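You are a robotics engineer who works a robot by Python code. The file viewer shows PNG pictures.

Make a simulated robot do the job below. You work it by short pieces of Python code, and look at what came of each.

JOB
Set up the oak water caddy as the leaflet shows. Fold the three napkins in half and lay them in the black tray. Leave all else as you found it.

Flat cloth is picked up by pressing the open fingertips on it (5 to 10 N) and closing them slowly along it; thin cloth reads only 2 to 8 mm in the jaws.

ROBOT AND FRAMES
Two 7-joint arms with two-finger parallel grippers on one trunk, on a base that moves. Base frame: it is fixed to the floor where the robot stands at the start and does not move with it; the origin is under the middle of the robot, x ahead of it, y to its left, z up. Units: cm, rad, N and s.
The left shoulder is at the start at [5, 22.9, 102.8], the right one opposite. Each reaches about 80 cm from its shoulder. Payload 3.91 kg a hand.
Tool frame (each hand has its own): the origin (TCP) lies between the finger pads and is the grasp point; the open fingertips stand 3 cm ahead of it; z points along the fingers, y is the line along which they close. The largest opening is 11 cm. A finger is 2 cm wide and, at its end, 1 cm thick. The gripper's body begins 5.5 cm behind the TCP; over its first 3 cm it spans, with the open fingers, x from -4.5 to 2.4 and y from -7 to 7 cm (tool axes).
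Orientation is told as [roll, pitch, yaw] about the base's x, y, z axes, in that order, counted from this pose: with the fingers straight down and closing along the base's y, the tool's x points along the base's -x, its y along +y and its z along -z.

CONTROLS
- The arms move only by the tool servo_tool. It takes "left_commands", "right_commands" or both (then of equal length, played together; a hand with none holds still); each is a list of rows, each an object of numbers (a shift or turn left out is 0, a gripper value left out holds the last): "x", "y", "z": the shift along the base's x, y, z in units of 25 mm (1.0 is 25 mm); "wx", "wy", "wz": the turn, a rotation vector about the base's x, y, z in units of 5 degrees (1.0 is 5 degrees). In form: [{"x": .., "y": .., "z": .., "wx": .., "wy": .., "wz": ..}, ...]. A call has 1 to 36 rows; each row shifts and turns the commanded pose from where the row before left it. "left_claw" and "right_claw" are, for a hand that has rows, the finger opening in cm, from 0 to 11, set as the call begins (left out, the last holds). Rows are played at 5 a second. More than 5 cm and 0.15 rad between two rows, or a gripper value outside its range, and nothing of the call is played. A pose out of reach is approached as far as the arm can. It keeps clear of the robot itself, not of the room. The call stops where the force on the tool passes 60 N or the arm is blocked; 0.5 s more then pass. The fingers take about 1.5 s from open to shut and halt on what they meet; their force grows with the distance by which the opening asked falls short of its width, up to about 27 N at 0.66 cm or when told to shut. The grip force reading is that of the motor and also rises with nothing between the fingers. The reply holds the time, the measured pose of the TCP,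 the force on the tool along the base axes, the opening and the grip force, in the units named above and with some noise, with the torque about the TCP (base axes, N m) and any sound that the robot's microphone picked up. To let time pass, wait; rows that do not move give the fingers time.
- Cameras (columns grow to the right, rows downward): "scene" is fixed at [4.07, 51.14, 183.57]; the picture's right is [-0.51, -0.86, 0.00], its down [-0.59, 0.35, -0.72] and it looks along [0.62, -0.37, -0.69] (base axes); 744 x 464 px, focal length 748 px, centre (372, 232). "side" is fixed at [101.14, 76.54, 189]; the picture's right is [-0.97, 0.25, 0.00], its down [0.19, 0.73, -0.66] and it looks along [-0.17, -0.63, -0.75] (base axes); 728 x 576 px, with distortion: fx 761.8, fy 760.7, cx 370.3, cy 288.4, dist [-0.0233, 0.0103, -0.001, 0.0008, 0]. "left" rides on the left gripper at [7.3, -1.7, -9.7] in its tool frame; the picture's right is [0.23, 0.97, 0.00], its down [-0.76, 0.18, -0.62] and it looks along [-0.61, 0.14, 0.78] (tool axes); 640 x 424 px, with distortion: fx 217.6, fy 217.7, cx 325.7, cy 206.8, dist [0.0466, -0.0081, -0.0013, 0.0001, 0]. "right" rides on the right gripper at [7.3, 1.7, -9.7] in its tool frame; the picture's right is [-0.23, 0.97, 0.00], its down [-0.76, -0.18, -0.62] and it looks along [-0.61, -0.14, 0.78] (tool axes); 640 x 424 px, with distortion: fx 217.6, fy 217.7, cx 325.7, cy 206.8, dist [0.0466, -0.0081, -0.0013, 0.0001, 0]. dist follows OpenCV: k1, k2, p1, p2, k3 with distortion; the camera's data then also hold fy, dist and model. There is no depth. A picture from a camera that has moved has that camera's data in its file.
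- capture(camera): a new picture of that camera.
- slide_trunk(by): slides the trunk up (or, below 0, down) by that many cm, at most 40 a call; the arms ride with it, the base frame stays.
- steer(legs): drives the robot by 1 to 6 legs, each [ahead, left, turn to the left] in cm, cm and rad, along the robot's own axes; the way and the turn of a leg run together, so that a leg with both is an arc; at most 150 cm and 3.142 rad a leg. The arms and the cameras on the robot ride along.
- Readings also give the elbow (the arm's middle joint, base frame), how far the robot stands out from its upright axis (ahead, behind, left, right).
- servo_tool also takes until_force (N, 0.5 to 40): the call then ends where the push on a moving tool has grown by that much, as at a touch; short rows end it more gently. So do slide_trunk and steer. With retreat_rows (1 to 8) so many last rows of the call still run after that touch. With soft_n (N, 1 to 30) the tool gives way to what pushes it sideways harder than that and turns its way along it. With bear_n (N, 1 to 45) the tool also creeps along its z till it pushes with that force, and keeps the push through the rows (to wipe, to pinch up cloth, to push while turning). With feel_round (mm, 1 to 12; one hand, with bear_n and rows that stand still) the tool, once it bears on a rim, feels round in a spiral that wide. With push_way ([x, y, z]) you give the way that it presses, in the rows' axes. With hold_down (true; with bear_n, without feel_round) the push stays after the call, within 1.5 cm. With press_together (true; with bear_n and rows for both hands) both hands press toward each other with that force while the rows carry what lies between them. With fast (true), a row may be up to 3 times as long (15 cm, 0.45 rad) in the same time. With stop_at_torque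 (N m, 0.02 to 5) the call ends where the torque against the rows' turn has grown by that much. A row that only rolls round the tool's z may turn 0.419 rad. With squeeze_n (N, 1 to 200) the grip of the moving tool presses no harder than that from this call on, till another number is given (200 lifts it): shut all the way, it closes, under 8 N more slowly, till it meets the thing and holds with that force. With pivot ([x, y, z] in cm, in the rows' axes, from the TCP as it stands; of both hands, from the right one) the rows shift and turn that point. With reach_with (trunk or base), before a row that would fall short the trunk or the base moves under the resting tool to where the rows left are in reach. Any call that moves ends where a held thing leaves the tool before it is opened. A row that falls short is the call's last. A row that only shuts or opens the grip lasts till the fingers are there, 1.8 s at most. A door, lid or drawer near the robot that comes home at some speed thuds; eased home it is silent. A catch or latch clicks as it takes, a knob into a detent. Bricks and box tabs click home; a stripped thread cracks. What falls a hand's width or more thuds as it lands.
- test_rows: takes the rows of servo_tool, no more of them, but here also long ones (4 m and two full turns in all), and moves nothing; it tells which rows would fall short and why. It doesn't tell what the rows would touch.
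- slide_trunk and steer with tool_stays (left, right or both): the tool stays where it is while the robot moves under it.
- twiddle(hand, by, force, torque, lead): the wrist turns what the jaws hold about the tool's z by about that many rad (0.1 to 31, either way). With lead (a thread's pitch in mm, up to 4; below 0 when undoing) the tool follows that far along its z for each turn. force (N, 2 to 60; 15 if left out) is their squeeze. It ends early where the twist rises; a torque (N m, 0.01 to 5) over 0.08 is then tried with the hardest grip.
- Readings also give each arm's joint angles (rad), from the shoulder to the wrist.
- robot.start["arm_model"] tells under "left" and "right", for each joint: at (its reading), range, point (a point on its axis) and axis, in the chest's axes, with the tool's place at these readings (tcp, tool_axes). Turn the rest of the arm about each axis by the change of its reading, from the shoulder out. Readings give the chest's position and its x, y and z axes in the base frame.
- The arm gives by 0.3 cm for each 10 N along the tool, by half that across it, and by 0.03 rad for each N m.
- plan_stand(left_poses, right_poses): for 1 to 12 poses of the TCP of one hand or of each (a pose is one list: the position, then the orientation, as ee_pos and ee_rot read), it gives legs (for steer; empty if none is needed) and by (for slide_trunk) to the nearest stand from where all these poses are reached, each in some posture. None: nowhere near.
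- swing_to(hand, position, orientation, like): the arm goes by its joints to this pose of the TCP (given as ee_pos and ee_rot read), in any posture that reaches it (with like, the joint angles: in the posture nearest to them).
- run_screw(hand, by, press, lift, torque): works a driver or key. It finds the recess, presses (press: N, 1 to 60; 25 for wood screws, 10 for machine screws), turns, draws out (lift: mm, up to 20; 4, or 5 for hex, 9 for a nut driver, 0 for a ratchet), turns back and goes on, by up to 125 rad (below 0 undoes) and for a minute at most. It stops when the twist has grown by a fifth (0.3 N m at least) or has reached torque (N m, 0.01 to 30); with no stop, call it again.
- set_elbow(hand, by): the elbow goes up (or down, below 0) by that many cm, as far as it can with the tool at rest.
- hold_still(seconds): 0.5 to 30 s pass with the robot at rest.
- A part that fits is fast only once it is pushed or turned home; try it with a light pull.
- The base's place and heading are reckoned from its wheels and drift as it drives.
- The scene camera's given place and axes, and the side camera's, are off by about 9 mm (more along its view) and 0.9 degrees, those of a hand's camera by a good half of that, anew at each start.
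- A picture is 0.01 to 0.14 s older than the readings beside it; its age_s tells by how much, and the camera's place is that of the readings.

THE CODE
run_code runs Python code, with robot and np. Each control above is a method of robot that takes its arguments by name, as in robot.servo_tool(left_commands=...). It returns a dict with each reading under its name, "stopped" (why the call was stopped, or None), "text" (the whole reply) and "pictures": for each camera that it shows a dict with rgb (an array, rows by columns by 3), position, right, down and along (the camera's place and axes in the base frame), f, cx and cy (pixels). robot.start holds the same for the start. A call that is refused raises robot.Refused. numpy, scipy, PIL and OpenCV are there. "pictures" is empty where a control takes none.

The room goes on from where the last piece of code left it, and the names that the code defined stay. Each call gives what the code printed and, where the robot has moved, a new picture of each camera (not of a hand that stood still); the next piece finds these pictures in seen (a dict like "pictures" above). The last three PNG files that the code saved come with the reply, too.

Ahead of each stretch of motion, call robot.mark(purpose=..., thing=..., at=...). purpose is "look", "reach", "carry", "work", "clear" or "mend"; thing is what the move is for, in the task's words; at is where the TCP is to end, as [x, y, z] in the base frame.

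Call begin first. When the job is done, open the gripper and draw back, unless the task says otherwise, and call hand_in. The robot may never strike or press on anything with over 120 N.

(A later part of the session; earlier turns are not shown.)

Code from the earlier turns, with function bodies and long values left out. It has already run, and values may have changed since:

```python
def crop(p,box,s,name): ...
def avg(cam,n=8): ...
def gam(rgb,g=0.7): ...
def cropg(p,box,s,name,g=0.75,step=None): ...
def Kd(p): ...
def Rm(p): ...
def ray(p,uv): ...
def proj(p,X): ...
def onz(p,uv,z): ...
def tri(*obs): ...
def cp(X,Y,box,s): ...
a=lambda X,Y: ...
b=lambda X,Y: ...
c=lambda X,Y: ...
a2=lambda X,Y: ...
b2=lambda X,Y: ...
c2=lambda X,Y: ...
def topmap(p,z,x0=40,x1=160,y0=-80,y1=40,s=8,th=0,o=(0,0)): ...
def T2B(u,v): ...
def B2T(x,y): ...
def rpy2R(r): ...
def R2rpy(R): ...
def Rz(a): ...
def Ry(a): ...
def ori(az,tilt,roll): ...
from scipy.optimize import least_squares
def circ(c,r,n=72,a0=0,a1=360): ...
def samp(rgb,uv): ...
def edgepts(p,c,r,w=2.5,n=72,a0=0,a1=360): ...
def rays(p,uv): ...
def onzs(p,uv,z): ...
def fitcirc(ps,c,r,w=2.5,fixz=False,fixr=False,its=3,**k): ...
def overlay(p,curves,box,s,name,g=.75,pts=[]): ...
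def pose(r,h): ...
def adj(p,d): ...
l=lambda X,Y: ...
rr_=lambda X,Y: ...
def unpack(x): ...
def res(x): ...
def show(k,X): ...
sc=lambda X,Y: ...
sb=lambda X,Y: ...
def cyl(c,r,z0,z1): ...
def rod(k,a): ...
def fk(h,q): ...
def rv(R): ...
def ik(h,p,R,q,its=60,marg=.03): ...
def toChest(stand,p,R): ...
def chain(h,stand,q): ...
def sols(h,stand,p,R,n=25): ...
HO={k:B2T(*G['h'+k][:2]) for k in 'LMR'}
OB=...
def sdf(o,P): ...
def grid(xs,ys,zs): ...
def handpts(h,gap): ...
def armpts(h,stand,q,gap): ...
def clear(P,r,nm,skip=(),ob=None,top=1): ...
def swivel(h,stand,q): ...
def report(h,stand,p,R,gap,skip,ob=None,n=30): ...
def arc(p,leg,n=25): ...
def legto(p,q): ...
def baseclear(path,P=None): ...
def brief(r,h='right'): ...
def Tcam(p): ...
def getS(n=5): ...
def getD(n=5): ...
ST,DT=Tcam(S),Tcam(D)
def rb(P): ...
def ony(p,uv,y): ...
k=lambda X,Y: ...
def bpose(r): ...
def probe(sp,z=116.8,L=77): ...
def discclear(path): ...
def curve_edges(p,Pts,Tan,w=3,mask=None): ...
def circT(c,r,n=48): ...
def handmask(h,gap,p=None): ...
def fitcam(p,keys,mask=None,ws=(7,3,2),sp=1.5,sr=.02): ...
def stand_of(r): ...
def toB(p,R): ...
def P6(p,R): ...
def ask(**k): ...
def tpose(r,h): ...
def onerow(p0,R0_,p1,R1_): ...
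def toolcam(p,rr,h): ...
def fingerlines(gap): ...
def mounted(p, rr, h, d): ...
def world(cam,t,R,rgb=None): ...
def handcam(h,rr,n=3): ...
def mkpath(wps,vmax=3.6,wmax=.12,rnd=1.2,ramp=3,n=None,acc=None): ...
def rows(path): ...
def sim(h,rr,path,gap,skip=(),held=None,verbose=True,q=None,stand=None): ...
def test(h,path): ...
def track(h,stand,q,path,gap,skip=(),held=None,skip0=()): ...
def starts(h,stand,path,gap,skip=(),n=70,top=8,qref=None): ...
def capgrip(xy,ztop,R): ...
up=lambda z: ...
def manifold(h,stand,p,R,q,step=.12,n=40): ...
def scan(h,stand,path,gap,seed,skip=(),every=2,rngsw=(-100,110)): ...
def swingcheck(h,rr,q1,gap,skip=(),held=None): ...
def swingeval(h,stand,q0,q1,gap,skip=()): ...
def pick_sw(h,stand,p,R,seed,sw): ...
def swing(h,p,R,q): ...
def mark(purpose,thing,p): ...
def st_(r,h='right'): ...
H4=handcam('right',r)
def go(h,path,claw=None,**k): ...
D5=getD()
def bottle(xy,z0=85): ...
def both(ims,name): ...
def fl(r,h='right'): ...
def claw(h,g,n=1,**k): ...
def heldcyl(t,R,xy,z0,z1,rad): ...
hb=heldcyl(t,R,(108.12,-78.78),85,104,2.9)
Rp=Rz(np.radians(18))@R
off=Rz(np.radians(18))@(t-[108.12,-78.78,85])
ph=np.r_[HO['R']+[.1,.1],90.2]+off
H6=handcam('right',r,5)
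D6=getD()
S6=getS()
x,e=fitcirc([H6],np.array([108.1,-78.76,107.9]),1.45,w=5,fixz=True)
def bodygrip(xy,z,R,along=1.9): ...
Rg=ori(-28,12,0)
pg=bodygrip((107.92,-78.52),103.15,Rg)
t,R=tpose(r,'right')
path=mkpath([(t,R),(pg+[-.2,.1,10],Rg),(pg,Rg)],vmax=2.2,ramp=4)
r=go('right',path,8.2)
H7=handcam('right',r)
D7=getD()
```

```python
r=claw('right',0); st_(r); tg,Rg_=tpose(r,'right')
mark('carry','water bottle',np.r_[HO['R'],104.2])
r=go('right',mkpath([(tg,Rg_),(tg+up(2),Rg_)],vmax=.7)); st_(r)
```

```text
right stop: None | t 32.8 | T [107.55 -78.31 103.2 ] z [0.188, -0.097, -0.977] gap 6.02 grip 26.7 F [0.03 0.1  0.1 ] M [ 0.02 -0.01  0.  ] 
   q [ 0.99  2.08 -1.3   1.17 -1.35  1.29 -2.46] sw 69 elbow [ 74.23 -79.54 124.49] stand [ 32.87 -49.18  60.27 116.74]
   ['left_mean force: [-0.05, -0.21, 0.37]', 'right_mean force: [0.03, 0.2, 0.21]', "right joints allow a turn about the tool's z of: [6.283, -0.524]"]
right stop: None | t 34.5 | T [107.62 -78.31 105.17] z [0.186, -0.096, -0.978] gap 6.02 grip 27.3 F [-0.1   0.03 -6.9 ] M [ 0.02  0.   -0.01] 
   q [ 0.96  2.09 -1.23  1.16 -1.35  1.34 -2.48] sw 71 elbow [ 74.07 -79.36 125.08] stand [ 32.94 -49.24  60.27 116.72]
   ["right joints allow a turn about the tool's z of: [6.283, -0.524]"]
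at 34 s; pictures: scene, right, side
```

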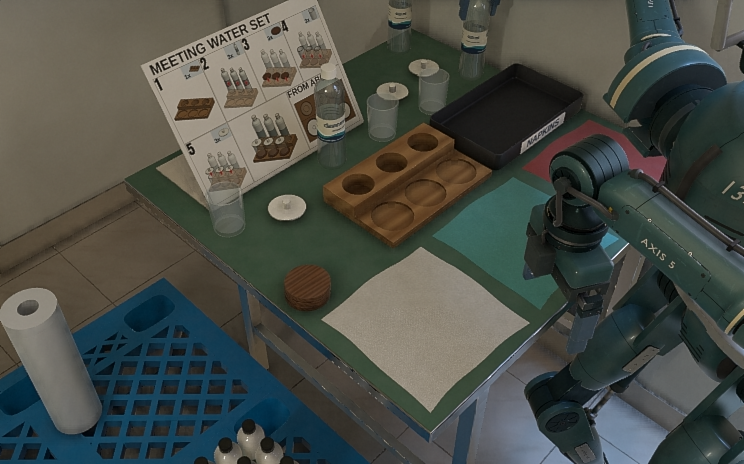

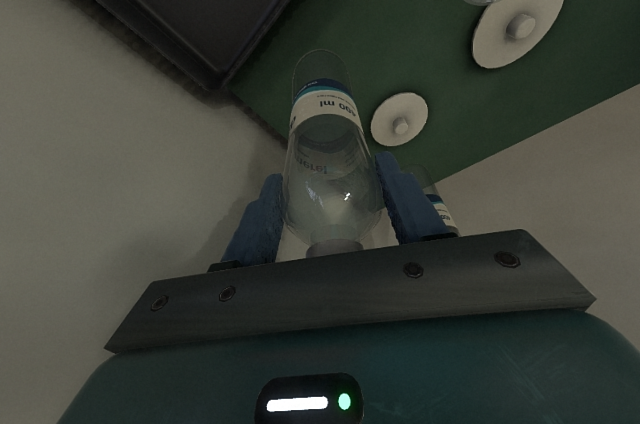

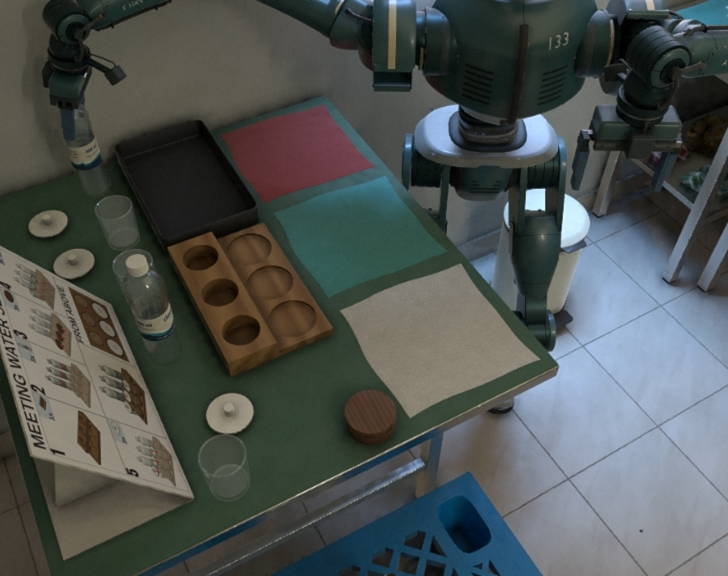

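```python
t,R=tpose(r,'right'); bxy=np.array([107.92,-78.52]); hb=heldcyl(tg,Rg_,bxy,85,104,3.0)
dz=Rz(np.radians(16)); Rp=dz@R; off=dz@(tg-[*bxy,85])
ph=np.r_[HO['R']+[-.1,.2],90.1]+off
path=mkpath([(t,R),(t+[-.3,.3,4.5],R),(np.array([98.5,-69,110.3]),Rz(np.radians(6))@R),(ph+[0,-2,2],Rp),(ph,Rp)],vmax=2.2,ramp=4,rnd=1.5)
sim('right',r,path,6,['B2'],held=hb); test('right',path)
r=go('right',path); st_(r)
H8=handcam('right',r,4); D8=getD(); S8=getS()
both([cropg(H8,(250,0,410,200),4.5,'a.png',g=.55),cropg(D8,(150,140,250,290),6,'a.png',g=.55)],'a.png'); cropg(S8,(385,20,480,170),7,'b.png',g=.55)
```

```text
22 rows; ik err 0.000 end q [ 0.62  1.93 -0.55  1.86 -1.47  1.54 -1.79] sw 80 elbow [ 78.7  -74.63 125.68] [(1.1, 'cadH', 'held', 22), (2.0, 'table', 'held', 0), (2.4, 'tray', 'held', 6), (2.8, 'GR', 'held', 12)]
test: every row is in reach
right stop: None | t 39.1 | T [ 96.68 -48.88 108.29] z [0.204, -0.039, -0.978] gap 6.02 grip 26.9 F [ 0.17 -0.15 -6.6 ] M [0.02 0.06 0.01] 
   q [ 0.67  1.9  -0.57  1.86 -1.49  1.57 -1.78] sw 82 elbow [ 78.8  -74.71 124.92] stand [ 32.93 -49.21  60.27 116.7 ]
   ["right joints allow a turn about the tool's z of: [5.061, -1.222]"]
at 39 s; pictures: scene, right, side, a.png, b.png
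```

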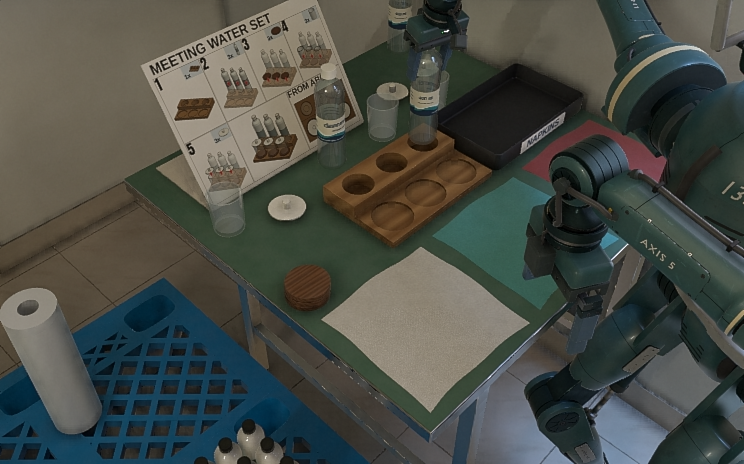

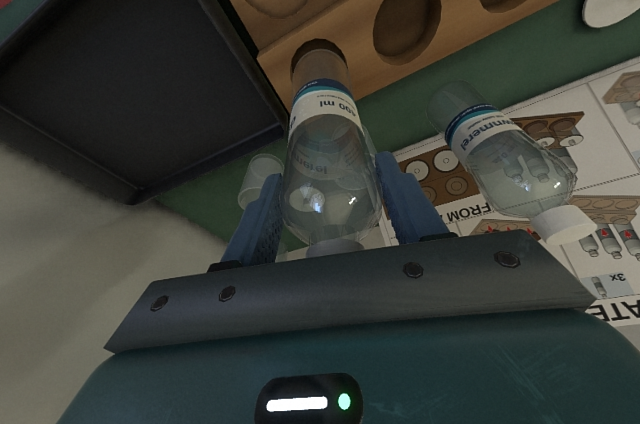

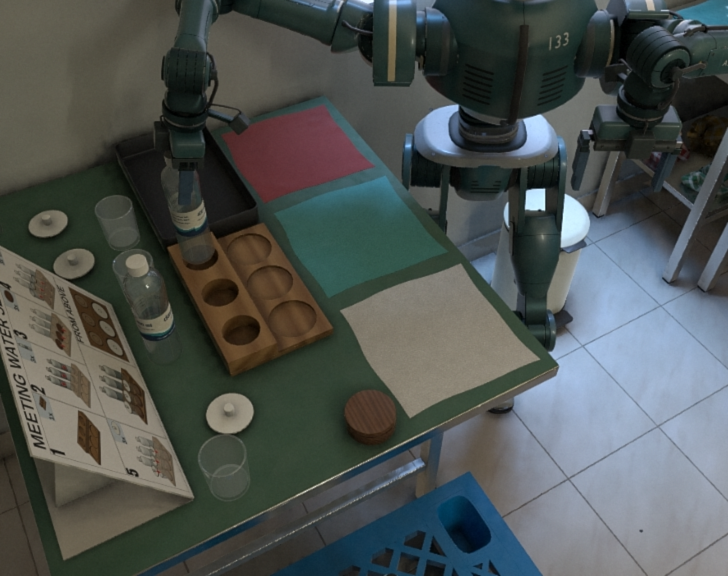

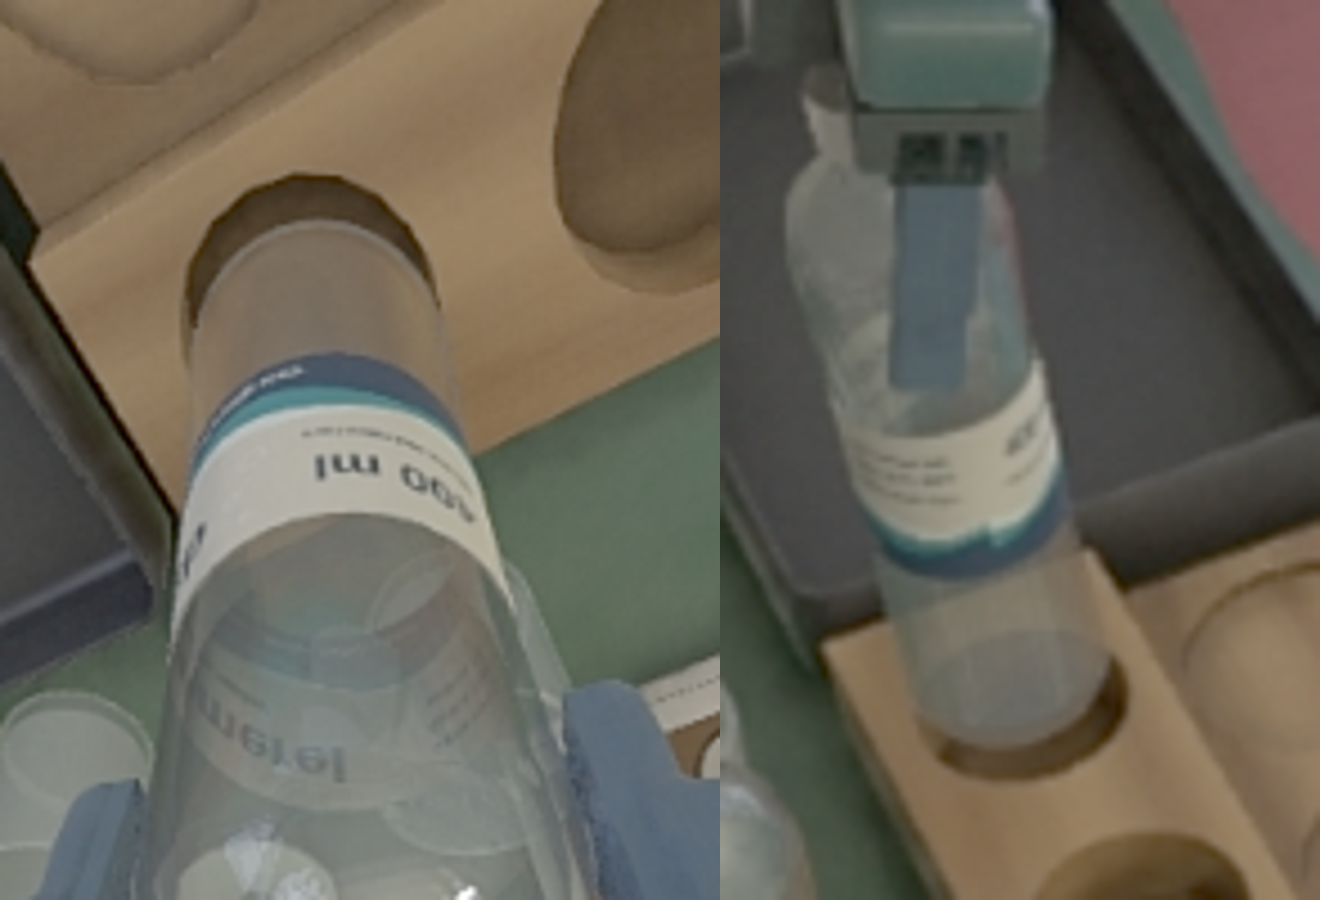

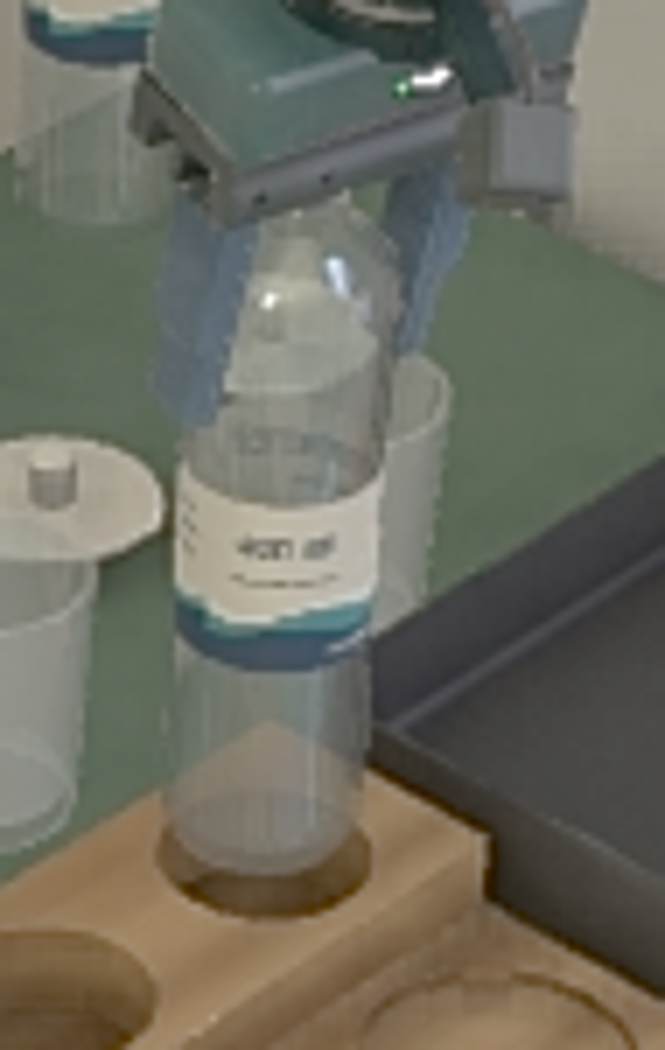

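```python
def silpts(p,c,sl,zs,rad):
    C_=np.c_[c[0]+sl[0]*(zs-c[2]),c[1]+sl[1]*(zs-c[2]),zs]; d=np.array(p['position'])[:2]-C_[:,:2]; L=np.linalg.norm(d,axis=1); a0=np.arctan2(d[:,1],d[:,0]); da=np.arccos(np.minimum(rad/L,1))
    P=np.concatenate([C_+np.c_[rad*np.cos(a0+s_*da),rad*np.sin(a0+s_*da),0*zs] for s_ in(1,-1)]); return P,np.tile([0,0,1.],(len(P),1))
def frontarc(p,c,rad,half=65,n=25,back=False):
    d=np.array(p['position'])[:2]-c[:2]; a0=np.degrees(np.arctan2(d[1],d[0]))+(180 if back else 0); P=circ(c,rad,n,a0-half,a0+half); e=P-np.array(c); return P,np.c_[-e[:,1],e[:,0],np.zeros(n)]/rad
def fitmodel(cams,model,x0,sig,ws=(2.5,1.5,1.2),gmin=.12):
    x=np.array(x0,float)
    for w in ws:
        E=[curve_edges(p,*model(p,x),w*(2 if p['f']<300 else 1)) for p in cams]
        def f(y):
            o=[]
            for p,(e,nn,g,ok) in zip(cams,E):
                k_=ok&(g>gmin); o.append(((proj(p,model(p,y)[0])-e)*nn).sum(1)[k_]/(.5 if p['f']<300 else .3))
            return np.concatenate(o+[(y-x0)/sig])
        s=least_squares(f,x,loss='cauchy',x_scale=sig); x=s.x
    return x,E,np.median(np.abs(s.fun))
def botmodel(p,x):   # x: u,v,z0,slope u,slope v,r
    c=np.array(x[:3]); sl=x[3:5]; at=lambda h:c+[sl[0]*h,sl[1]*h,h]
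    L=[silpts(p,c,sl,c[2]+np.linspace(1.5,12.3,22),x[5]),frontarc(p,at(7.3),x[5]),frontarc(p,at(12.5),x[5]),frontarc(p,at(.35),x[5]-.12)]
    return np.concatenate([l_[0] for l_ in L]),np.concatenate([l_[1] for l_ in L])
sg=np.array([1,1,.5,.02,.02,.1])
x,E,e=fitmodel([S8,D8],botmodel,[97.5,-49.3,90.2,0,0,2.93],sg); print(x,x[3:5]*57.3,e,'hole',HO['R'])
xr,_,e=fitmodel([ST,DT],botmodel,[108.35,-79.2,85,0,0,2.93],sg); print('ref B2',xr,xr[3:5]*57.3,e)
xr,_,e=fitmodel([ST,DT],botmodel,[109.45,-34.6,85,0,0,2.93],sg); print('ref B1',xr,xr[3:5]*57.3,e)
both([overlay(D8,[botmodel(D8,x)[0],circ([*HO['R'],88.95],3.16)],(165,190,230,280),10,'a.png',g=.55),overlay(S8,[botmodel(S8,x)[0],circ([*HO['R'],88.95],3.16)],(395,70,460,160),10,'a.png',g=.55)],'a.png')
xh,e=fitcirc([H8],np.r_[HO['R']+[-.6,0],88.95],3.16,w=5,fixz=True,fixr=True,a0=110,a1=240); print('hand: hole',xh,e)
xb,_,e=fitmodel([H8],botmodel,[96.7,-48.9,90.1,0,0,2.93],np.array([1,1,.15,.02,.02,.05])); print('hand: bottle',xb,xb[3:5]*57.3,e)
overlay(H8,[botmodel(H8,xb)[0],circ(xh[:3],3.16)],(270,20,390,140),8,'b.png',g=.55)
```

```text
[ 97.43 -48.69  90.18   0.01  -0.05   2.91] [ 0.51 -2.92] 0.8193164590778697 hole [ 97.23 -49.16]
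ref B2 [108.13 -78.83  85.01   0.03  -0.05   2.8 ] [ 1.83 -2.98] 0.6404500151693574
ref B1 [109.57 -34.3   85.22  -0.    -0.02   2.84] [-0.11 -1.23] 0.9383677952758956
hand: hole [ 96.91 -49.01  88.95   3.16] 0.01557316486057081
hand: bottle [ 97.62 -49.25  85.93   0.12  -0.04   3.46] [ 6.89 -2.06] 0.9998723994431973
at 39 s; pictures: a.png, b.png
```

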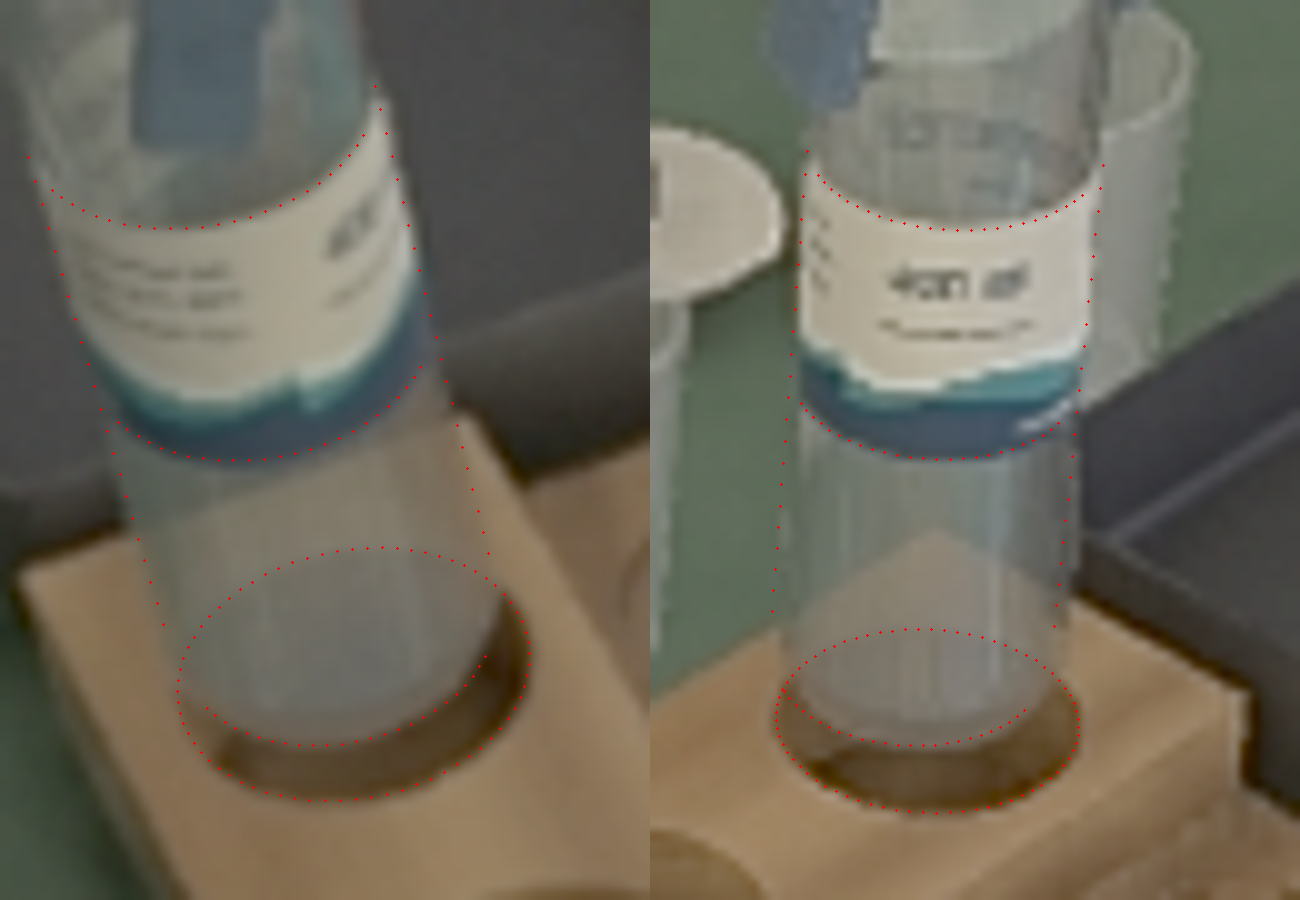

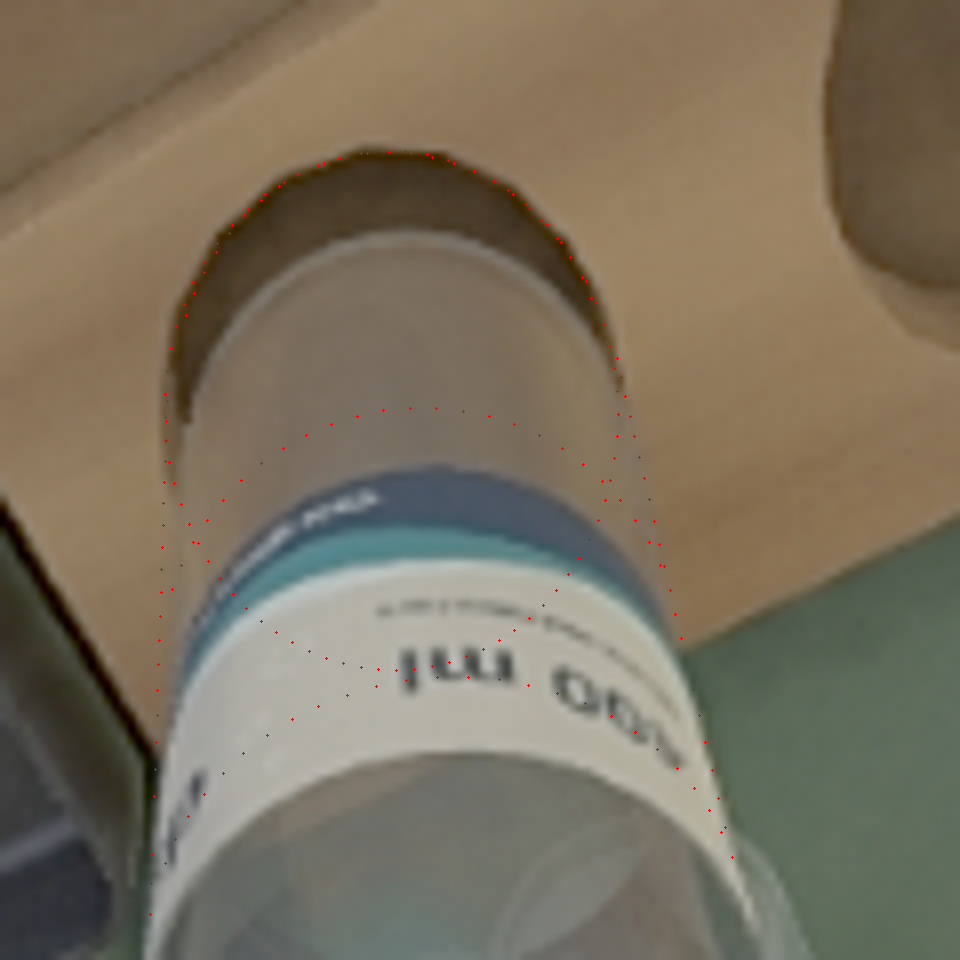

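```python
def basefit(p,c,rad,half=80,w=3,gmin=.1):
    x=np.array(c[:2],float)
    for it in range(3):
        P,T=frontarc(p,np.r_[x,c[2]],rad,half,41); e,nn,g,ok=curve_edges(p,P,T,w if it==0 else min(w,1.6)); W=onzs(p,e[ok&(g>gmin)],c[2])[:,:2]
        x=least_squares(lambda y:np.linalg.norm(W-y,axis=1)-rad,x,loss='cauchy',f_scale=.04).x
    return x
for z in (90.1,90.35,90.6):
    print(z,'scene',basefit(S8,[97.4,-49.2,z],2.85,w=1.5)-HO['R'],'side',basefit(D8,[97.4,-49.2,z],2.85,w=1.5)-HO['R'],'hand',basefit(H8,[97.05,-48.95,z],2.85,w=2.5)-xh[:2])
```

```text
90.1 scene [0.42 0.04] side [ 0.17 -0.06] hand [0.22 0.15]
90.35 scene [0.07 0.13] side [0.21 0.19] hand [0.14 0.13]
90.6 scene [0.01 0.55] side [0.26 0.42] hand [0.07 0.13]
at 39 s; pictures: none, as the robot has not moved
```

```python
t,R=tpose(r,'right'); t1=t+[-.16,-.11,-.5]
path=[(t,R),(t1,R)]+[(t1-up(.5*i),R) for i in range(1,9)]
r=go('right',path,until_force=6); st_(r); print('bottom z',tpose(r,'right')[0][2]-off[2])
```

```text
right stop: stopped in row 9 (right hand): the force on the tool changed by as much as was asked; the commanded pose now lies on the row's line, as far along as the tool got | t 41.7 | T [ 96.51 -48.96 104.29] z [0.206, -0.037, -0.978] gap 6.02 grip 26.8 F [ 0.25  0.56 -4.2 ] M [-0.01 -0.05  0.  ] 
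   q [ 0.67  1.92 -0.7   1.9  -1.52  1.44 -1.75] sw 77 elbow [ 78.65 -74.88 124.9 ] stand [ 32.91 -49.21  60.27 116.7 ]
   ["right joints allow a turn about the tool's z of: [4.712, -1.222]"]
bottom z 86.09
at 42 s; pictures: scene, right, side
```

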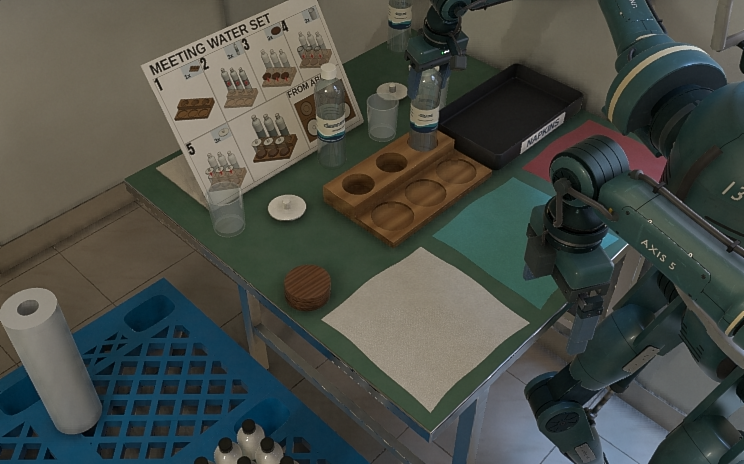

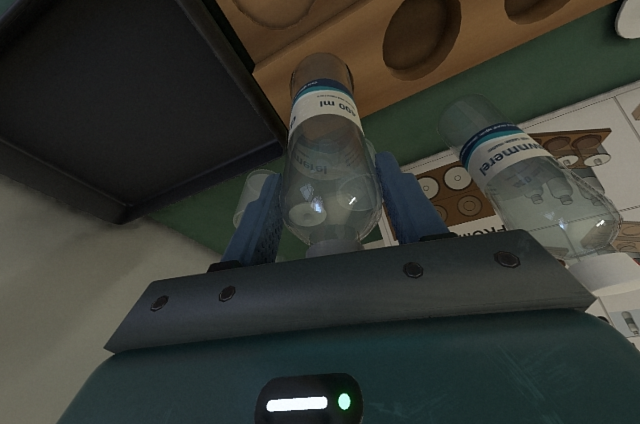

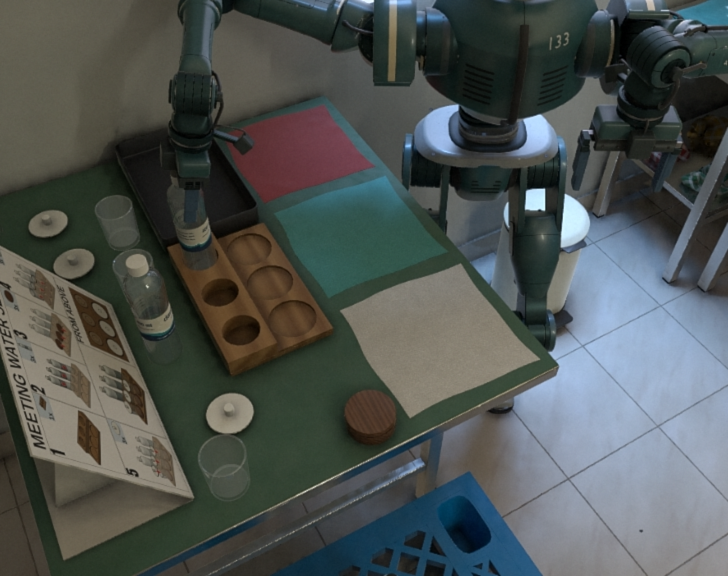

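```python
OB['B2']=('cyl',*HO['R'],3.0,86,108.9)
t,R=tpose(r,'right'); stand=stand_of(r); q0=np.array(r['right_joint angles'])
b3=np.array([130.45,-77.85])
def sidegrip(xy,z,R,short=1.3):
    d=R[:2,2]/np.linalg.norm(R[:2,2]); p=np.array([xy[0],xy[1],z]); p[:2]-=short*d; p[2]+=short*-R[2,2]/np.linalg.norm(R[:2,2]); return p
def tr(h,stand,q,path,gap,skip=(),held=None,label=''):
    k=track(h,stand,q,path,gap,skip)
    if k is None: print(label,'FAIL'); return None
    print(label,'mg %.2f sp %.2f'%(k['mg'],k['sp']),end=' '); sim(h,None,path,gap,skip,held,q=q,stand=stand); return k['Q']
for tl in (68,76):
  for azg in (-16,-8):
    Rg=ori(azg,tl,0); pg=sidegrip(b3,100.3,Rg); pp=pg-9*np.r_[Rg[:2,2],0]+up(1.5)
    pa=mkpath([(t,R),(t+up(10),R),(np.array([104,-62,116]),ori(-14,30,0)),(np.array([114,-72.5,107]),ori(azg,tl-10,0)),(pp,Rg)])
    Q=tr('right',stand,q0,pa[4:],8.2,label='%d %d reach'%(tl,azg))
    if Q is None: continue
    Q=tr('right',stand,Q[-1],mkpath([(pp,Rg),(pg,Rg)],vmax=2),8.2,['B3'],label='   in')
    if Q is None: continue
    hb=heldcyl(pg,Rg,b3,85,104,3.0)
    for hole,az in (('M',12),('L',30),('L',45)):
        dz=Rz(np.radians(az-azg)); Rp=dz@Rg; ph=np.r_[HO[hole],90.1]+dz@(pg-[*b3,85]); m=lambda f:Rz(np.radians(az-azg)*f)@Rg
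        pb=mkpath([(pg,Rg),(pg+[-1,.3,6],Rg),(np.array([114,-66,126.]),m(.3)),(np.r_[ph[:2]+[2,-8],128.],m(.8)),(np.r_[ph[:2],124.],Rp),(ph,Rp),(ph-up(4),Rp)],vmax=3)
        tr('right',stand,Q[-1],pb,6,['B3','table','cadH','cadL'],hb,label='     '+hole+str(az))
```

```text
68 -16 reach mg 0.13 sp 0.17 14 rows; ik err 0.000 end q [ 1.15  1.92 -1.63  1.27 -2.73  0.58 -1.45] sw 63 elbow [ 77.2  -77.95 120.16] [(1.3, 'B2', 'finger', 0), (3.2, 'GR', 'cam', 14), (3.6, 'wall', 'elbow', 9), (5.3, 'B3', 'finger', 14)]
   in mg 0.13 sp 0.15 8 rows; ik err 0.000 end q [ 1.06  1.55 -1.62  0.53 -2.17  0.25 -1.97] sw 58 elbow [ 83.27 -69.61 115.32] [(3.2, 'GR', 'cam', 0), (6.5, 'wall', 'elbow', 0), (6.6, 'back', 'finger', 8), (7.1, 'LA', 'cam', 7)]
     M12 mg 0.03 sp 0.84 33 rows; ik err 0.000 end q [-0.47  2.44 -0.35  2.33 -2.83  1.22 -0.43] sw 23 elbow [ 79.19 -55.78 136.52] [(1.4, 'B2', 'finger', 29), (3.8, 'wall', 'elbow', 14), (4.3, 'LA', 'held', 2), (6.6, 'back', 'held', 0)]
     L30 FAIL
     L45 FAIL
68 -8 reach mg 0.16 sp 0.16 14 rows; ik err 0.000 end q [ 1.37  1.99 -1.76  1.25 -2.7   0.39 -1.67] sw 70 elbow [ 75.35 -79.86 118.43] [(1.3, 'B2', 'finger', 0), (2.7, 'wall', 'elbow', 9), (4.9, 'GR', 'cam', 14), (5.2, 'B3', 'finger', 14)]
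   in mg 0.06 sp 0.61 8 rows; ik err 0.000 end q [ 0.97  1.57 -1.62  0.48 -1.17  0.1  -2.94] sw 53 elbow [ 83.04 -70.1  115.4 ] [(4.6, 'wall', 'elbow', 0), (4.9, 'GR', 'cam', 0), (7.1, 'LA', 'cam', 7), (7.2, 'back', 'finger', 8)]
     M12 mg 0.03 sp 0.48 33 rows; ik err 0.000 end q [-0.47  2.44 -0.35  2.33 -2.83  1.22 -0.43] sw 23 elbow [ 79.19 -55.78 136.52] [(1.4, 'B2', 'finger', 29), (3.3, 'wall', 'elbow', 15), (4.3, 'LA', 'held', 2), (6.5, 'back', 'held', 0)]
     L30 FAIL
     L45 FAIL
76 -16 reach FAIL
76 -8 reach mg 0.03 sp 0.65 14 rows; ik err 0.000 end q [ 2.41  2.2  -2.    1.29 -2.83  0.51 -2.39] sw 119 elbow [ 72.69 -78.34 103.57] [(1.4, 'B2', 'finger', 0), (2.0, 'wall', 'elbow', 10), (3.7, 'GR', 'cam', 13), (5.5, 'B3', 'finger', 14)]
   in mg 0.03 sp 0.29 8 rows; ik err 0.003 end q [ 2.94  1.88 -2.54  0.55 -2.4   0.19 -2.79] sw 116 elbow [ 81.14 -71.12 108.1 ] [(3.7, 'GR', 'cam', 0), (5.1, 'LA', 'cam', 7), (6.2, 'wall', 'elbow', 0), (7.3, 'back', 'finger', 8)]
     M12 FAIL
     L30 FAIL
     L45 FAIL
at 42 s; pictures: none, as the robot has not moved
```

```python
def b3paths(tl,azg,hole,az,z=100.3):
    Rg=ori(azg,tl,0); pg=sidegrip(b3,z,Rg); pp=pg-9*np.r_[Rg[:2,2],0]+up(1.5)
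    dz=Rz(np.radians(az-azg)); Rp=dz@Rg; ph=np.r_[HO[hole],90.1]+dz@(pg-[*b3,85]); m=lambda f:Rz(np.radians(az-azg)*f)@Rg
    pb=mkpath([(pg,Rg),(pg+[-1.5,.5,7],Rg),(np.array([115,-64,124.]),m(.35)),(np.r_[ph[:2]+[4,-10],128.5],m(.8)),(np.r_[ph[:2],124.],Rp),(ph,Rp),(ph-up(4),Rp)],vmax=3)
    return Rg,pg,pp,mkpath([(pp,Rg),(pg,Rg)],vmax=2),pb
for tl,azg,hole,az in ((76,-22,'M',8),(76,-22,'L',20),(82,-20,'M',8)):
    Rg,pg,pp,pin,pb=b3paths(tl,azg,hole,az); print(tl,azg,hole,az)
    for q in manifold('right',stand,pp,Rg,[1,1.95,-1.5,1.2,.4,-.6,1.6])[::2]:
        sw=swivel('right',stand,q)
        if not 10<sw<100: continue
        k=track('right',stand,q,pin+pb,6,['B3'])
        if k: print('  sw %d>%d mg %.2f sp %.2f'%(sw,swivel('right',stand,k['Q'][-1]),k['mg'],k['sp']),k['cl'],q,k['Q'][len(pin)],k['Q'][-1])
```

```text
76 -22 M 8
  sw 18>47 mg 0.03 sp 0.42 (7.0, 'GR', 'wrist') [-0.21  1.99 -1.    1.3   0.27 -0.68  2.65] [-0.01  1.42 -0.16  0.56  0.17 -0.42  1.56] [-0.52  2.06 -0.15  2.31  0.19 -1.56  2.4 ]
  sw 26>47 mg 0.03 sp 0.22 (7.0, 'GR', 'wrist') [-0.03  1.95 -1.06  1.3   0.25 -0.7   2.52] [ 0.11  1.47 -0.47  0.56  0.24 -0.41  1.7 ] [-0.52  2.06 -0.15  2.31  0.19 -1.56  2.4 ]
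  sw 33>47 mg 0.03 sp 0.17 (7.0, 'GR', 'wrist') [ 0.16  1.91 -1.13  1.3   0.24 -0.72  2.41] [ 0.28  1.49 -0.74  0.56  0.27 -0.4   1.77] [-0.52  2.06 -0.15  2.31  0.19 -1.56  2.4 ]
  sw 39>47 mg 0.03 sp 0.15 (7.0, 'GR', 'wrist') [ 0.36  1.89 -1.23  1.3   0.23 -0.74  2.3 ] [ 0.45  1.5  -0.96  0.56  0.29 -0.39  1.81] [-0.52  2.06 -0.15  2.31  0.19 -1.56  2.4 ]
  sw 45>58 mg 0.13 sp 0.15 (6.9, 'wall', 'elbow') [ 0.55  1.87 -1.33  1.3   0.21 -0.75  2.21] [ 0.61  1.51 -1.17  0.56  0.3  -0.39  1.84] [-0.46  1.88 -0.12  2.31  0.12 -1.59  2.22]
  sw 51>77 mg 0.13 sp 0.15 (4.8, 'wall', 'elbow') [ 0.75  1.86 -1.44  1.3   0.2  -0.76  2.13] [ 0.77  1.51 -1.37  0.56  0.31 -0.39  1.87] [ 0.07  1.6  -0.5   2.31 -0.01 -1.6   1.93]
  sw 56>78 mg 0.13 sp 0.15 (4.2, 'wall', 'elbow') [ 0.94  1.85 -1.55  1.3   0.18 -0.78  2.05] [ 0.93  1.51 -1.56  0.56  0.32 -0.38  1.89] [ 0.49  1.59 -0.92  2.31 -0.02 -1.6   1.91]
  sw 61>78 mg 0.13 sp 0.15 (4.5, 'wall', 'elbow') [ 1.14  1.86 -1.67  1.3   0.17 -0.79  1.97] [ 1.09  1.51 -1.75  0.56  0.33 -0.38  1.92] [ 0.84  1.58 -1.26  2.31 -0.02 -1.6   1.9 ]
  sw 67>78 mg 0.13 sp 0.16 (5.1, 'wall', 'elbow') [ 1.33  1.86 -1.78  1.3   0.15 -0.79  1.89] [ 1.25  1.51 -1.94  0.56  0.34 -0.38  1.94] [ 1.09  1.58 -1.52  2.31 -0.02 -1.6   1.9 ]
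  sw 73>78 mg 0.13 sp 0.20 (5.7, 'wall', 'elbow') [ 1.53  1.88 -1.88  1.3   0.13 -0.8   1.8 ] [ 1.41  1.5  -2.14  0.56  0.36 -0.37  1.97] [ 1.31  1.58 -1.74  2.31 -0.02 -1.6   1.9 ]
  sw 79>79 mg 0.13 sp 0.24 (6.4, 'wall', 'elbow') [ 1.72  1.9  -1.98  1.3   0.11 -0.81  1.71] [ 1.57  1.49 -2.36  0.56  0.37 -0.37  2.02] [ 1.53  1.59 -1.95  2.31 -0.02 -1.6   1.89]
  sw 86>79 mg 0.03 sp 0.28 (6.2, 'wall', 'elbow') [ 1.92  1.94 -2.06  1.3   0.08 -0.82  1.61] [ 1.69  1.48 -2.54  0.56  0.39 -0.36  2.06] [ 1.69  1.59 -2.11  2.31 -0.03 -1.6   1.89]
  sw 94>79 mg 0.03 sp 0.28 (6.3, 'wall', 'elbow') [ 2.11  1.98 -2.13  1.3   0.05 -0.82  1.49] [ 1.69  1.48 -2.54  0.56  0.39 -0.36  2.06] [ 1.69  1.59 -2.11  2.31 -0.03 -1.6   1.89]
76 -22 L 20
  sw 18>37 mg 0.03 sp 0.42 (7.0, 'GR', 'wrist') [-0.21  1.99 -1.    1.3   0.27 -0.68  2.65] [-0.01  1.42 -0.16  0.56  0.17 -0.42  1.56] [-0.75  2.31  0.05  2.17  0.22 -1.38  2.51]
  sw 26>37 mg 0.03 sp 0.22 (7.0, 'GR', 'wrist') [-0.03  1.95 -1.06  1.3   0.25 -0.7   2.52] [ 0.11  1.47 -0.47  0.56  0.24 -0.41  1.7 ] [-0.75  2.31  0.05  2.17  0.22 -1.38  2.51]
  sw 33>37 mg 0.03 sp 0.17 (7.0, 'GR', 'wrist') [ 0.16  1.91 -1.13  1.3   0.24 -0.72  2.41] [ 0.28  1.49 -0.74  0.56  0.27 -0.4   1.77] [-0.75  2.31  0.05  2.17  0.22 -1.38  2.51]
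  sw 39>37 mg 0.03 sp 0.15 (7.0, 'GR', 'wrist') [ 0.36  1.89 -1.23  1.3   0.23 -0.74  2.3 ] [ 0.45  1.5  -0.96  0.56  0.29 -0.39  1.81] [-0.75  2.31  0.05  2.17  0.22 -1.38  2.51]
  sw 45>45 mg 0.22 sp 0.15 (7.0, 'GR', 'wrist') [ 0.55  1.87 -1.33  1.3   0.21 -0.75  2.21] [ 0.61  1.51 -1.17  0.56  0.3  -0.39  1.84] [-0.76  2.19  0.13  2.17  0.18 -1.4   2.39]
  sw 51>53 mg 0.28 sp 0.15 (5.2, 'wall', 'elbow') [ 0.75  1.86 -1.44  1.3   0.2  -0.76  2.13] [ 0.77  1.51 -1.37  0.56  0.31 -0.39  1.87] [-0.81  2.07  0.24  2.17  0.14 -1.42  2.26]
  sw 56>97 mg 0.28 sp 0.16 (4.3, 'wall', 'elbow') [ 0.94  1.85 -1.55  1.3   0.18 -0.78  2.05] [ 0.93  1.51 -1.56  0.56  0.32 -0.38  1.89] [ 0.35  1.29 -0.6   2.17 -0.11 -1.43  1.58]
  sw 61>88 mg 0.28 sp 0.15 (4.2, 'wall', 'elbow') [ 1.14  1.86 -1.67  1.3   0.17 -0.79  1.97] [ 1.09  1.51 -1.75  0.56  0.33 -0.38  1.92] [ 0.78  1.38 -1.09  2.17 -0.06 -1.44  1.71]
  sw 67>84 mg 0.28 sp 0.16 (4.6, 'wall', 'elbow') [ 1.33  1.86 -1.78  1.3   0.15 -0.79  1.89] [ 1.25  1.51 -1.94  0.56  0.34 -0.38  1.94] [ 1.05  1.39 -1.38  2.17 -0.04 -1.45  1.77]
  sw 73>82 mg 0.28 sp 0.19 (5.2, 'wall', 'elbow') [ 1.53  1.88 -1.88  1.3   0.13 -0.8   1.8 ] [ 1.41  1.5  -2.14  0.56  0.36 -0.37  1.97] [ 1.27  1.4  -1.62  2.17 -0.02 -1.45  1.81]
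  sw 79>80 mg 0.21 sp 0.23 (6.0, 'wall', 'elbow') [ 1.72  1.9  -1.98  1.3   0.11 -0.81  1.71] [ 1.57  1.49 -2.36  0.56  0.37 -0.37  2.02] [ 1.47  1.39 -1.84  2.17 -0.01 -1.45  1.84]
  sw 86>78 mg 0.03 sp 0.28 (6.2, 'wall', 'elbow') [ 1.92  1.94 -2.06  1.3   0.08 -0.82  1.61] [ 1.69  1.48 -2.54  0.56  0.39 -0.36  2.06] [ 1.61  1.38 -2.    2.17  0.   -1.45  1.87]
  sw 94>78 mg 0.03 sp 0.28 (6.3, 'wall', 'elbow') [ 2.11  1.98 -2.13  1.3   0.05 -0.82  1.49] [ 1.69  1.48 -2.54  0.56  0.39 -0.36  2.06] [ 1.61  1.38 -2.    2.17  0.   -1.45  1.87]
82 -20 M 8
  sw 14>46 mg 0.03 sp 0.36 (5.0, 'GR', 'wrist') [-0.27  1.97 -1.01  1.31  0.11 -0.8   2.82] [-0.03  1.43 -0.3   0.56 -0.15 -0.4   2.01] [-0.65  2.05 -0.09  2.29  0.09 -1.67  2.45]
  sw 22>46 mg 0.03 sp 0.19 (5.0, 'GR', 'wrist') [-0.08  1.93 -1.08  1.31  0.09 -0.8   2.7 ] [ 0.11  1.46 -0.58  0.56 -0.11 -0.41  2.12] [-0.65  2.05 -0.09  2.29  0.09 -1.67  2.45]
  sw 29>46 mg 0.03 sp 0.15 (5.0, 'GR', 'wrist') [ 0.12  1.9  -1.16  1.31  0.06 -0.81  2.6 ] [ 0.26  1.48 -0.83  0.56 -0.08 -0.41  2.18] [-0.65  2.05 -0.09  2.29  0.09 -1.67  2.45]
  sw 35>46 mg 0.03 sp 0.15 (5.0, 'GR', 'wrist') [ 0.31  1.87 -1.26  1.31  0.04 -0.81  2.51] [ 0.42  1.49 -1.04  0.56 -0.06 -0.41  2.23] [-0.65  2.05 -0.09  2.29  0.09 -1.67  2.45]
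  sw 41>49 mg 0.06 sp 0.15 (5.0, 'GR', 'wrist') [ 0.51  1.86 -1.37  1.31  0.02 -0.82  2.42] [ 0.58  1.5  -1.24  0.56 -0.04 -0.41  2.26] [-0.64  2.01 -0.07  2.29  0.06 -1.68  2.4 ]
  sw 46>80 mg 0.12 sp 0.15 (5.0, 'GR', 'wrist') [ 0.7   1.85 -1.49  1.31  0.   -0.82  2.35] [ 0.73  1.5  -1.44  0.56 -0.03 -0.41  2.29] [-0.2   1.51 -0.27  2.29 -0.2  -1.64  1.9 ]
  sw 51>77 mg 0.12 sp 0.15 (4.0, 'wall', 'elbow') [ 0.9   1.85 -1.6   1.31 -0.01 -0.82  2.27] [ 0.89  1.5  -1.63  0.56 -0.02 -0.41  2.32] [ 0.34  1.55 -0.83  2.29 -0.18 -1.65  1.94]
  sw 56>77 mg 0.12 sp 0.17 (3.7, 'wall', 'elbow') [ 1.09  1.85 -1.72  1.31 -0.03 -0.81  2.19] [ 1.04  1.5  -1.82  0.56 -0.   -0.41  2.35] [ 0.71  1.55 -1.2   2.29 -0.17 -1.65  1.94]
  sw 62>76 mg 0.12 sp 0.21 (4.0, 'wall', 'elbow') [ 1.29  1.87 -1.83  1.31 -0.05 -0.81  2.11] [ 1.19  1.49 -2.02  0.56  0.01 -0.41  2.38] [ 0.98  1.55 -1.48  2.29 -0.17 -1.65  1.95]
  sw 68>76 mg 0.12 sp 0.25 (4.7, 'wall', 'elbow') [ 1.48  1.88 -1.93  1.31 -0.07 -0.81  2.03] [ 1.35  1.49 -2.23  0.56  0.03 -0.41  2.42] [ 1.21  1.55 -1.71  2.29 -0.17 -1.65  1.95]
  sw 74>76 mg 0.11 sp 0.32 (5.0, 'GR', 'wrist') [ 1.68  1.91 -2.03  1.31 -0.09 -0.8   1.93] [ 1.51  1.47 -2.46  0.56  0.05 -0.41  2.47] [ 1.43  1.55 -1.93  2.29 -0.17 -1.65  1.96]
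  sw 82>76 mg 0.03 sp 0.35 (5.0, 'GR', 'wrist') [ 1.87  1.95 -2.11  1.31 -0.12 -0.79  1.82] [ 1.56  1.46 -2.54  0.56  0.06 -0.41  2.49] [ 1.49  1.55 -1.99  2.29 -0.17 -1.65  1.96]
  sw 90>76 mg 0.03 sp 0.38 (5.0, 'GR', 'wrist') [ 2.06  2.   -2.16  1.31 -0.14 -0.78  1.69] [ 1.56  1.46 -2.54  0.56  0.06 -0.41  2.49] [ 1.49  1.55 -1.99  2.29 -0.17 -1.65  1.96]
at 42 s; pictures: none, as the robot has not moved
```

```python
Rg,pg,pp,pin,pb=b3paths(76,-22,'L',20)
for lift in ([t+up(10),t+[0,0,13]],[t+up(10),t+[2,-8,16]],[t+up(10),t+[5,-12,16]]):
  for tl2 in (12,35):
    R2_=ori(-12,tl2,0)
    pa=mkpath([(t,R),(lift[0],R),(lift[1],R2_)]); k=track('right',stand,q0,pa,8.2,['B2']); qa=k['Q'][-1]
    for pe in (pp,pp+[-4,2,5],pp+[-7,3,10]):
        qe=pick_sw('right',stand,pe,Rg,[1.3,1.87,-1.8,1.3,.14,-.8,1.85],66)
        print(lift[1],tl2,pe,qa,qe,np.round(swingeval('right',stand,qa,qe,8.2)[:2],1),swingeval('right',stand,qa,qe,8.2)[2])
```

```text
[ 96.51 -48.96 117.29] 12 [121.15 -74.09 102.12] [ 0.51  1.87 -0.13  1.72 -1.45  1.86 -1.83] [ 1.28  1.86 -1.75  1.3   0.15 -0.79  1.91] [ 16.2 102.1] (0.9, 'GR', 'cam')
[ 96.51 -48.96 117.29] 12 [117.15 -72.09 107.12] [ 0.51  1.87 -0.13  1.72 -1.45  1.86 -1.83] [ 1.05  2.01 -1.48  1.57  0.25 -0.93  1.87] [ 15.9 107.1] (2.8, 'B2', 'finger')
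[ 96.51 -48.96 117.29] 12 [114.15 -71.09 112.12] [ 0.51  1.87 -0.13  1.72 -1.45  1.86 -1.83] [ 0.95  2.13 -1.32  1.73  0.36 -0.99  1.8 ] [ 15.6 112.1] (3.1, 'B2', 'finger')
[ 96.51 -48.96 117.29] 35 [121.15 -74.09 102.12] [ 0.62  1.99 -0.31  2.02 -1.73  1.68 -1.67] [ 1.28  1.86 -1.75  1.3   0.15 -0.79  1.91] [ 14.9 102.1] (0.1, 'B2', 'finger')
[ 96.51 -48.96 117.29] 35 [117.15 -72.09 107.12] [ 0.62  1.99 -0.31  2.02 -1.73  1.68 -1.67] [ 1.05  2.01 -1.48  1.57  0.25 -0.93  1.87] [ 14.3 107.1] (1.5, 'B2', 'finger')
[ 96.51 -48.96 117.29] 35 [114.15 -71.09 112.12] [ 0.62  1.99 -0.31  2.02 -1.73  1.68 -1.67] [ 0.95  2.13 -1.32  1.73  0.36 -0.99  1.8 ] [ 13.6 112.1] (1.7, 'B2', 'finger')
[ 98.51 -56.96 120.29] 12 [121.15 -74.09 102.12] [ 0.75  2.03 -0.41  1.61 -1.39  1.83 -2.09] [ 1.28  1.86 -1.75  1.3   0.15 -0.79  1.91] [ 16.4 102.1] (0.9, 'GR', 'cam')
[ 98.51 -56.96 120.29] 12 [117.15 -72.09 107.12] [ 0.75  2.03 -0.41  1.61 -1.39  1.83 -2.09] [ 1.05  2.01 -1.48  1.57  0.25 -0.93  1.87] [ 16.9 107.1] (4.0, 'B2', 'finger')
[ 98.51 -56.96 120.29] 12 [114.15 -71.09 112.12] [ 0.75  2.03 -0.41  1.61 -1.39  1.83 -2.09] [ 0.95  2.13 -1.32  1.73  0.36 -0.99  1.8 ] [ 16.5 112.1] (4.5, 'wall', 'elbow')
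[ 98.51 -56.96 120.29] 35 [121.15 -74.09 102.12] [ 0.88  2.17 -0.57  1.94 -1.65  1.58 -1.93] [ 1.28  1.86 -1.75  1.3   0.15 -0.79  1.91] [ 15.3 102.1] (0.9, 'GR', 'cam')
[ 98.51 -56.96 120.29] 35 [117.15 -72.09 107.12] [ 0.88  2.17 -0.57  1.94 -1.65  1.58 -1.93] [ 1.05  2.01 -1.48  1.57  0.25 -0.93  1.87] [ 15.4 107.1] (2.3, 'B2', 'finger')
[ 98.51 -56.96 120.29] 35 [114.15 -71.09 112.12] [ 0.88  2.17 -0.57  1.94 -1.65  1.58 -1.93] [ 0.95  2.13 -1.32  1.73  0.36 -0.99  1.8 ] [ 14.9 112.1] (3.1, 'B2', 'finger')
[101.51 -60.96 120.29] 12 [121.15 -74.09 102.12] [ 0.77  2.05 -0.48  1.47 -1.42  1.8  -2.26] [ 1.28  1.86 -1.75  1.3   0.15 -0.79  1.91] [ 15.9 102.1] (0.9, 'GR', 'cam')
[101.51 -60.96 120.29] 12 [117.15 -72.09 107.12] [ 0.77  2.05 -0.48  1.47 -1.42  1.8  -2.26] [ 1.05  2.01 -1.48  1.57  0.25 -0.93  1.87] [ 16.9 107.1] (4.6, 'B2', 'finger')
[101.51 -60.96 120.29] 12 [114.15 -71.09 112.12] [ 0.77  2.05 -0.48  1.47 -1.42  1.8  -2.26] [ 0.95  2.13 -1.32  1.73  0.36 -0.99  1.8 ] [ 16.9 112.1] (4.5, 'wall', 'elbow')
[101.51 -60.96 120.29] 35 [121.15 -74.09 102.12] [ 0.93  2.2  -0.68  1.83 -1.66  1.5  -2.08] [ 1.28  1.86 -1.75  1.3   0.15 -0.79  1.91] [ 14.8 102.1] (0.9, 'GR', 'cam')
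[101.51 -60.96 120.29] 35 [117.15 -72.09 107.12] [ 0.93  2.2  -0.68  1.83 -1.66  1.5  -2.08] [ 1.05  2.01 -1.48  1.57  0.25 -0.93  1.87] [ 15.4 107.1] (2.7, 'B2', 'finger')
[101.51 -60.96 120.29] 35 [114.15 -71.09 112.12] [ 0.93  2.2  -0.68  1.83 -1.66  1.5  -2.08] [ 0.95  2.13 -1.32  1.73  0.36 -0.99  1.8 ] [ 15.6 112.1] (3.7, 'B2', 'finger')
at 42 s; pictures: none, as the robot has not moved
```

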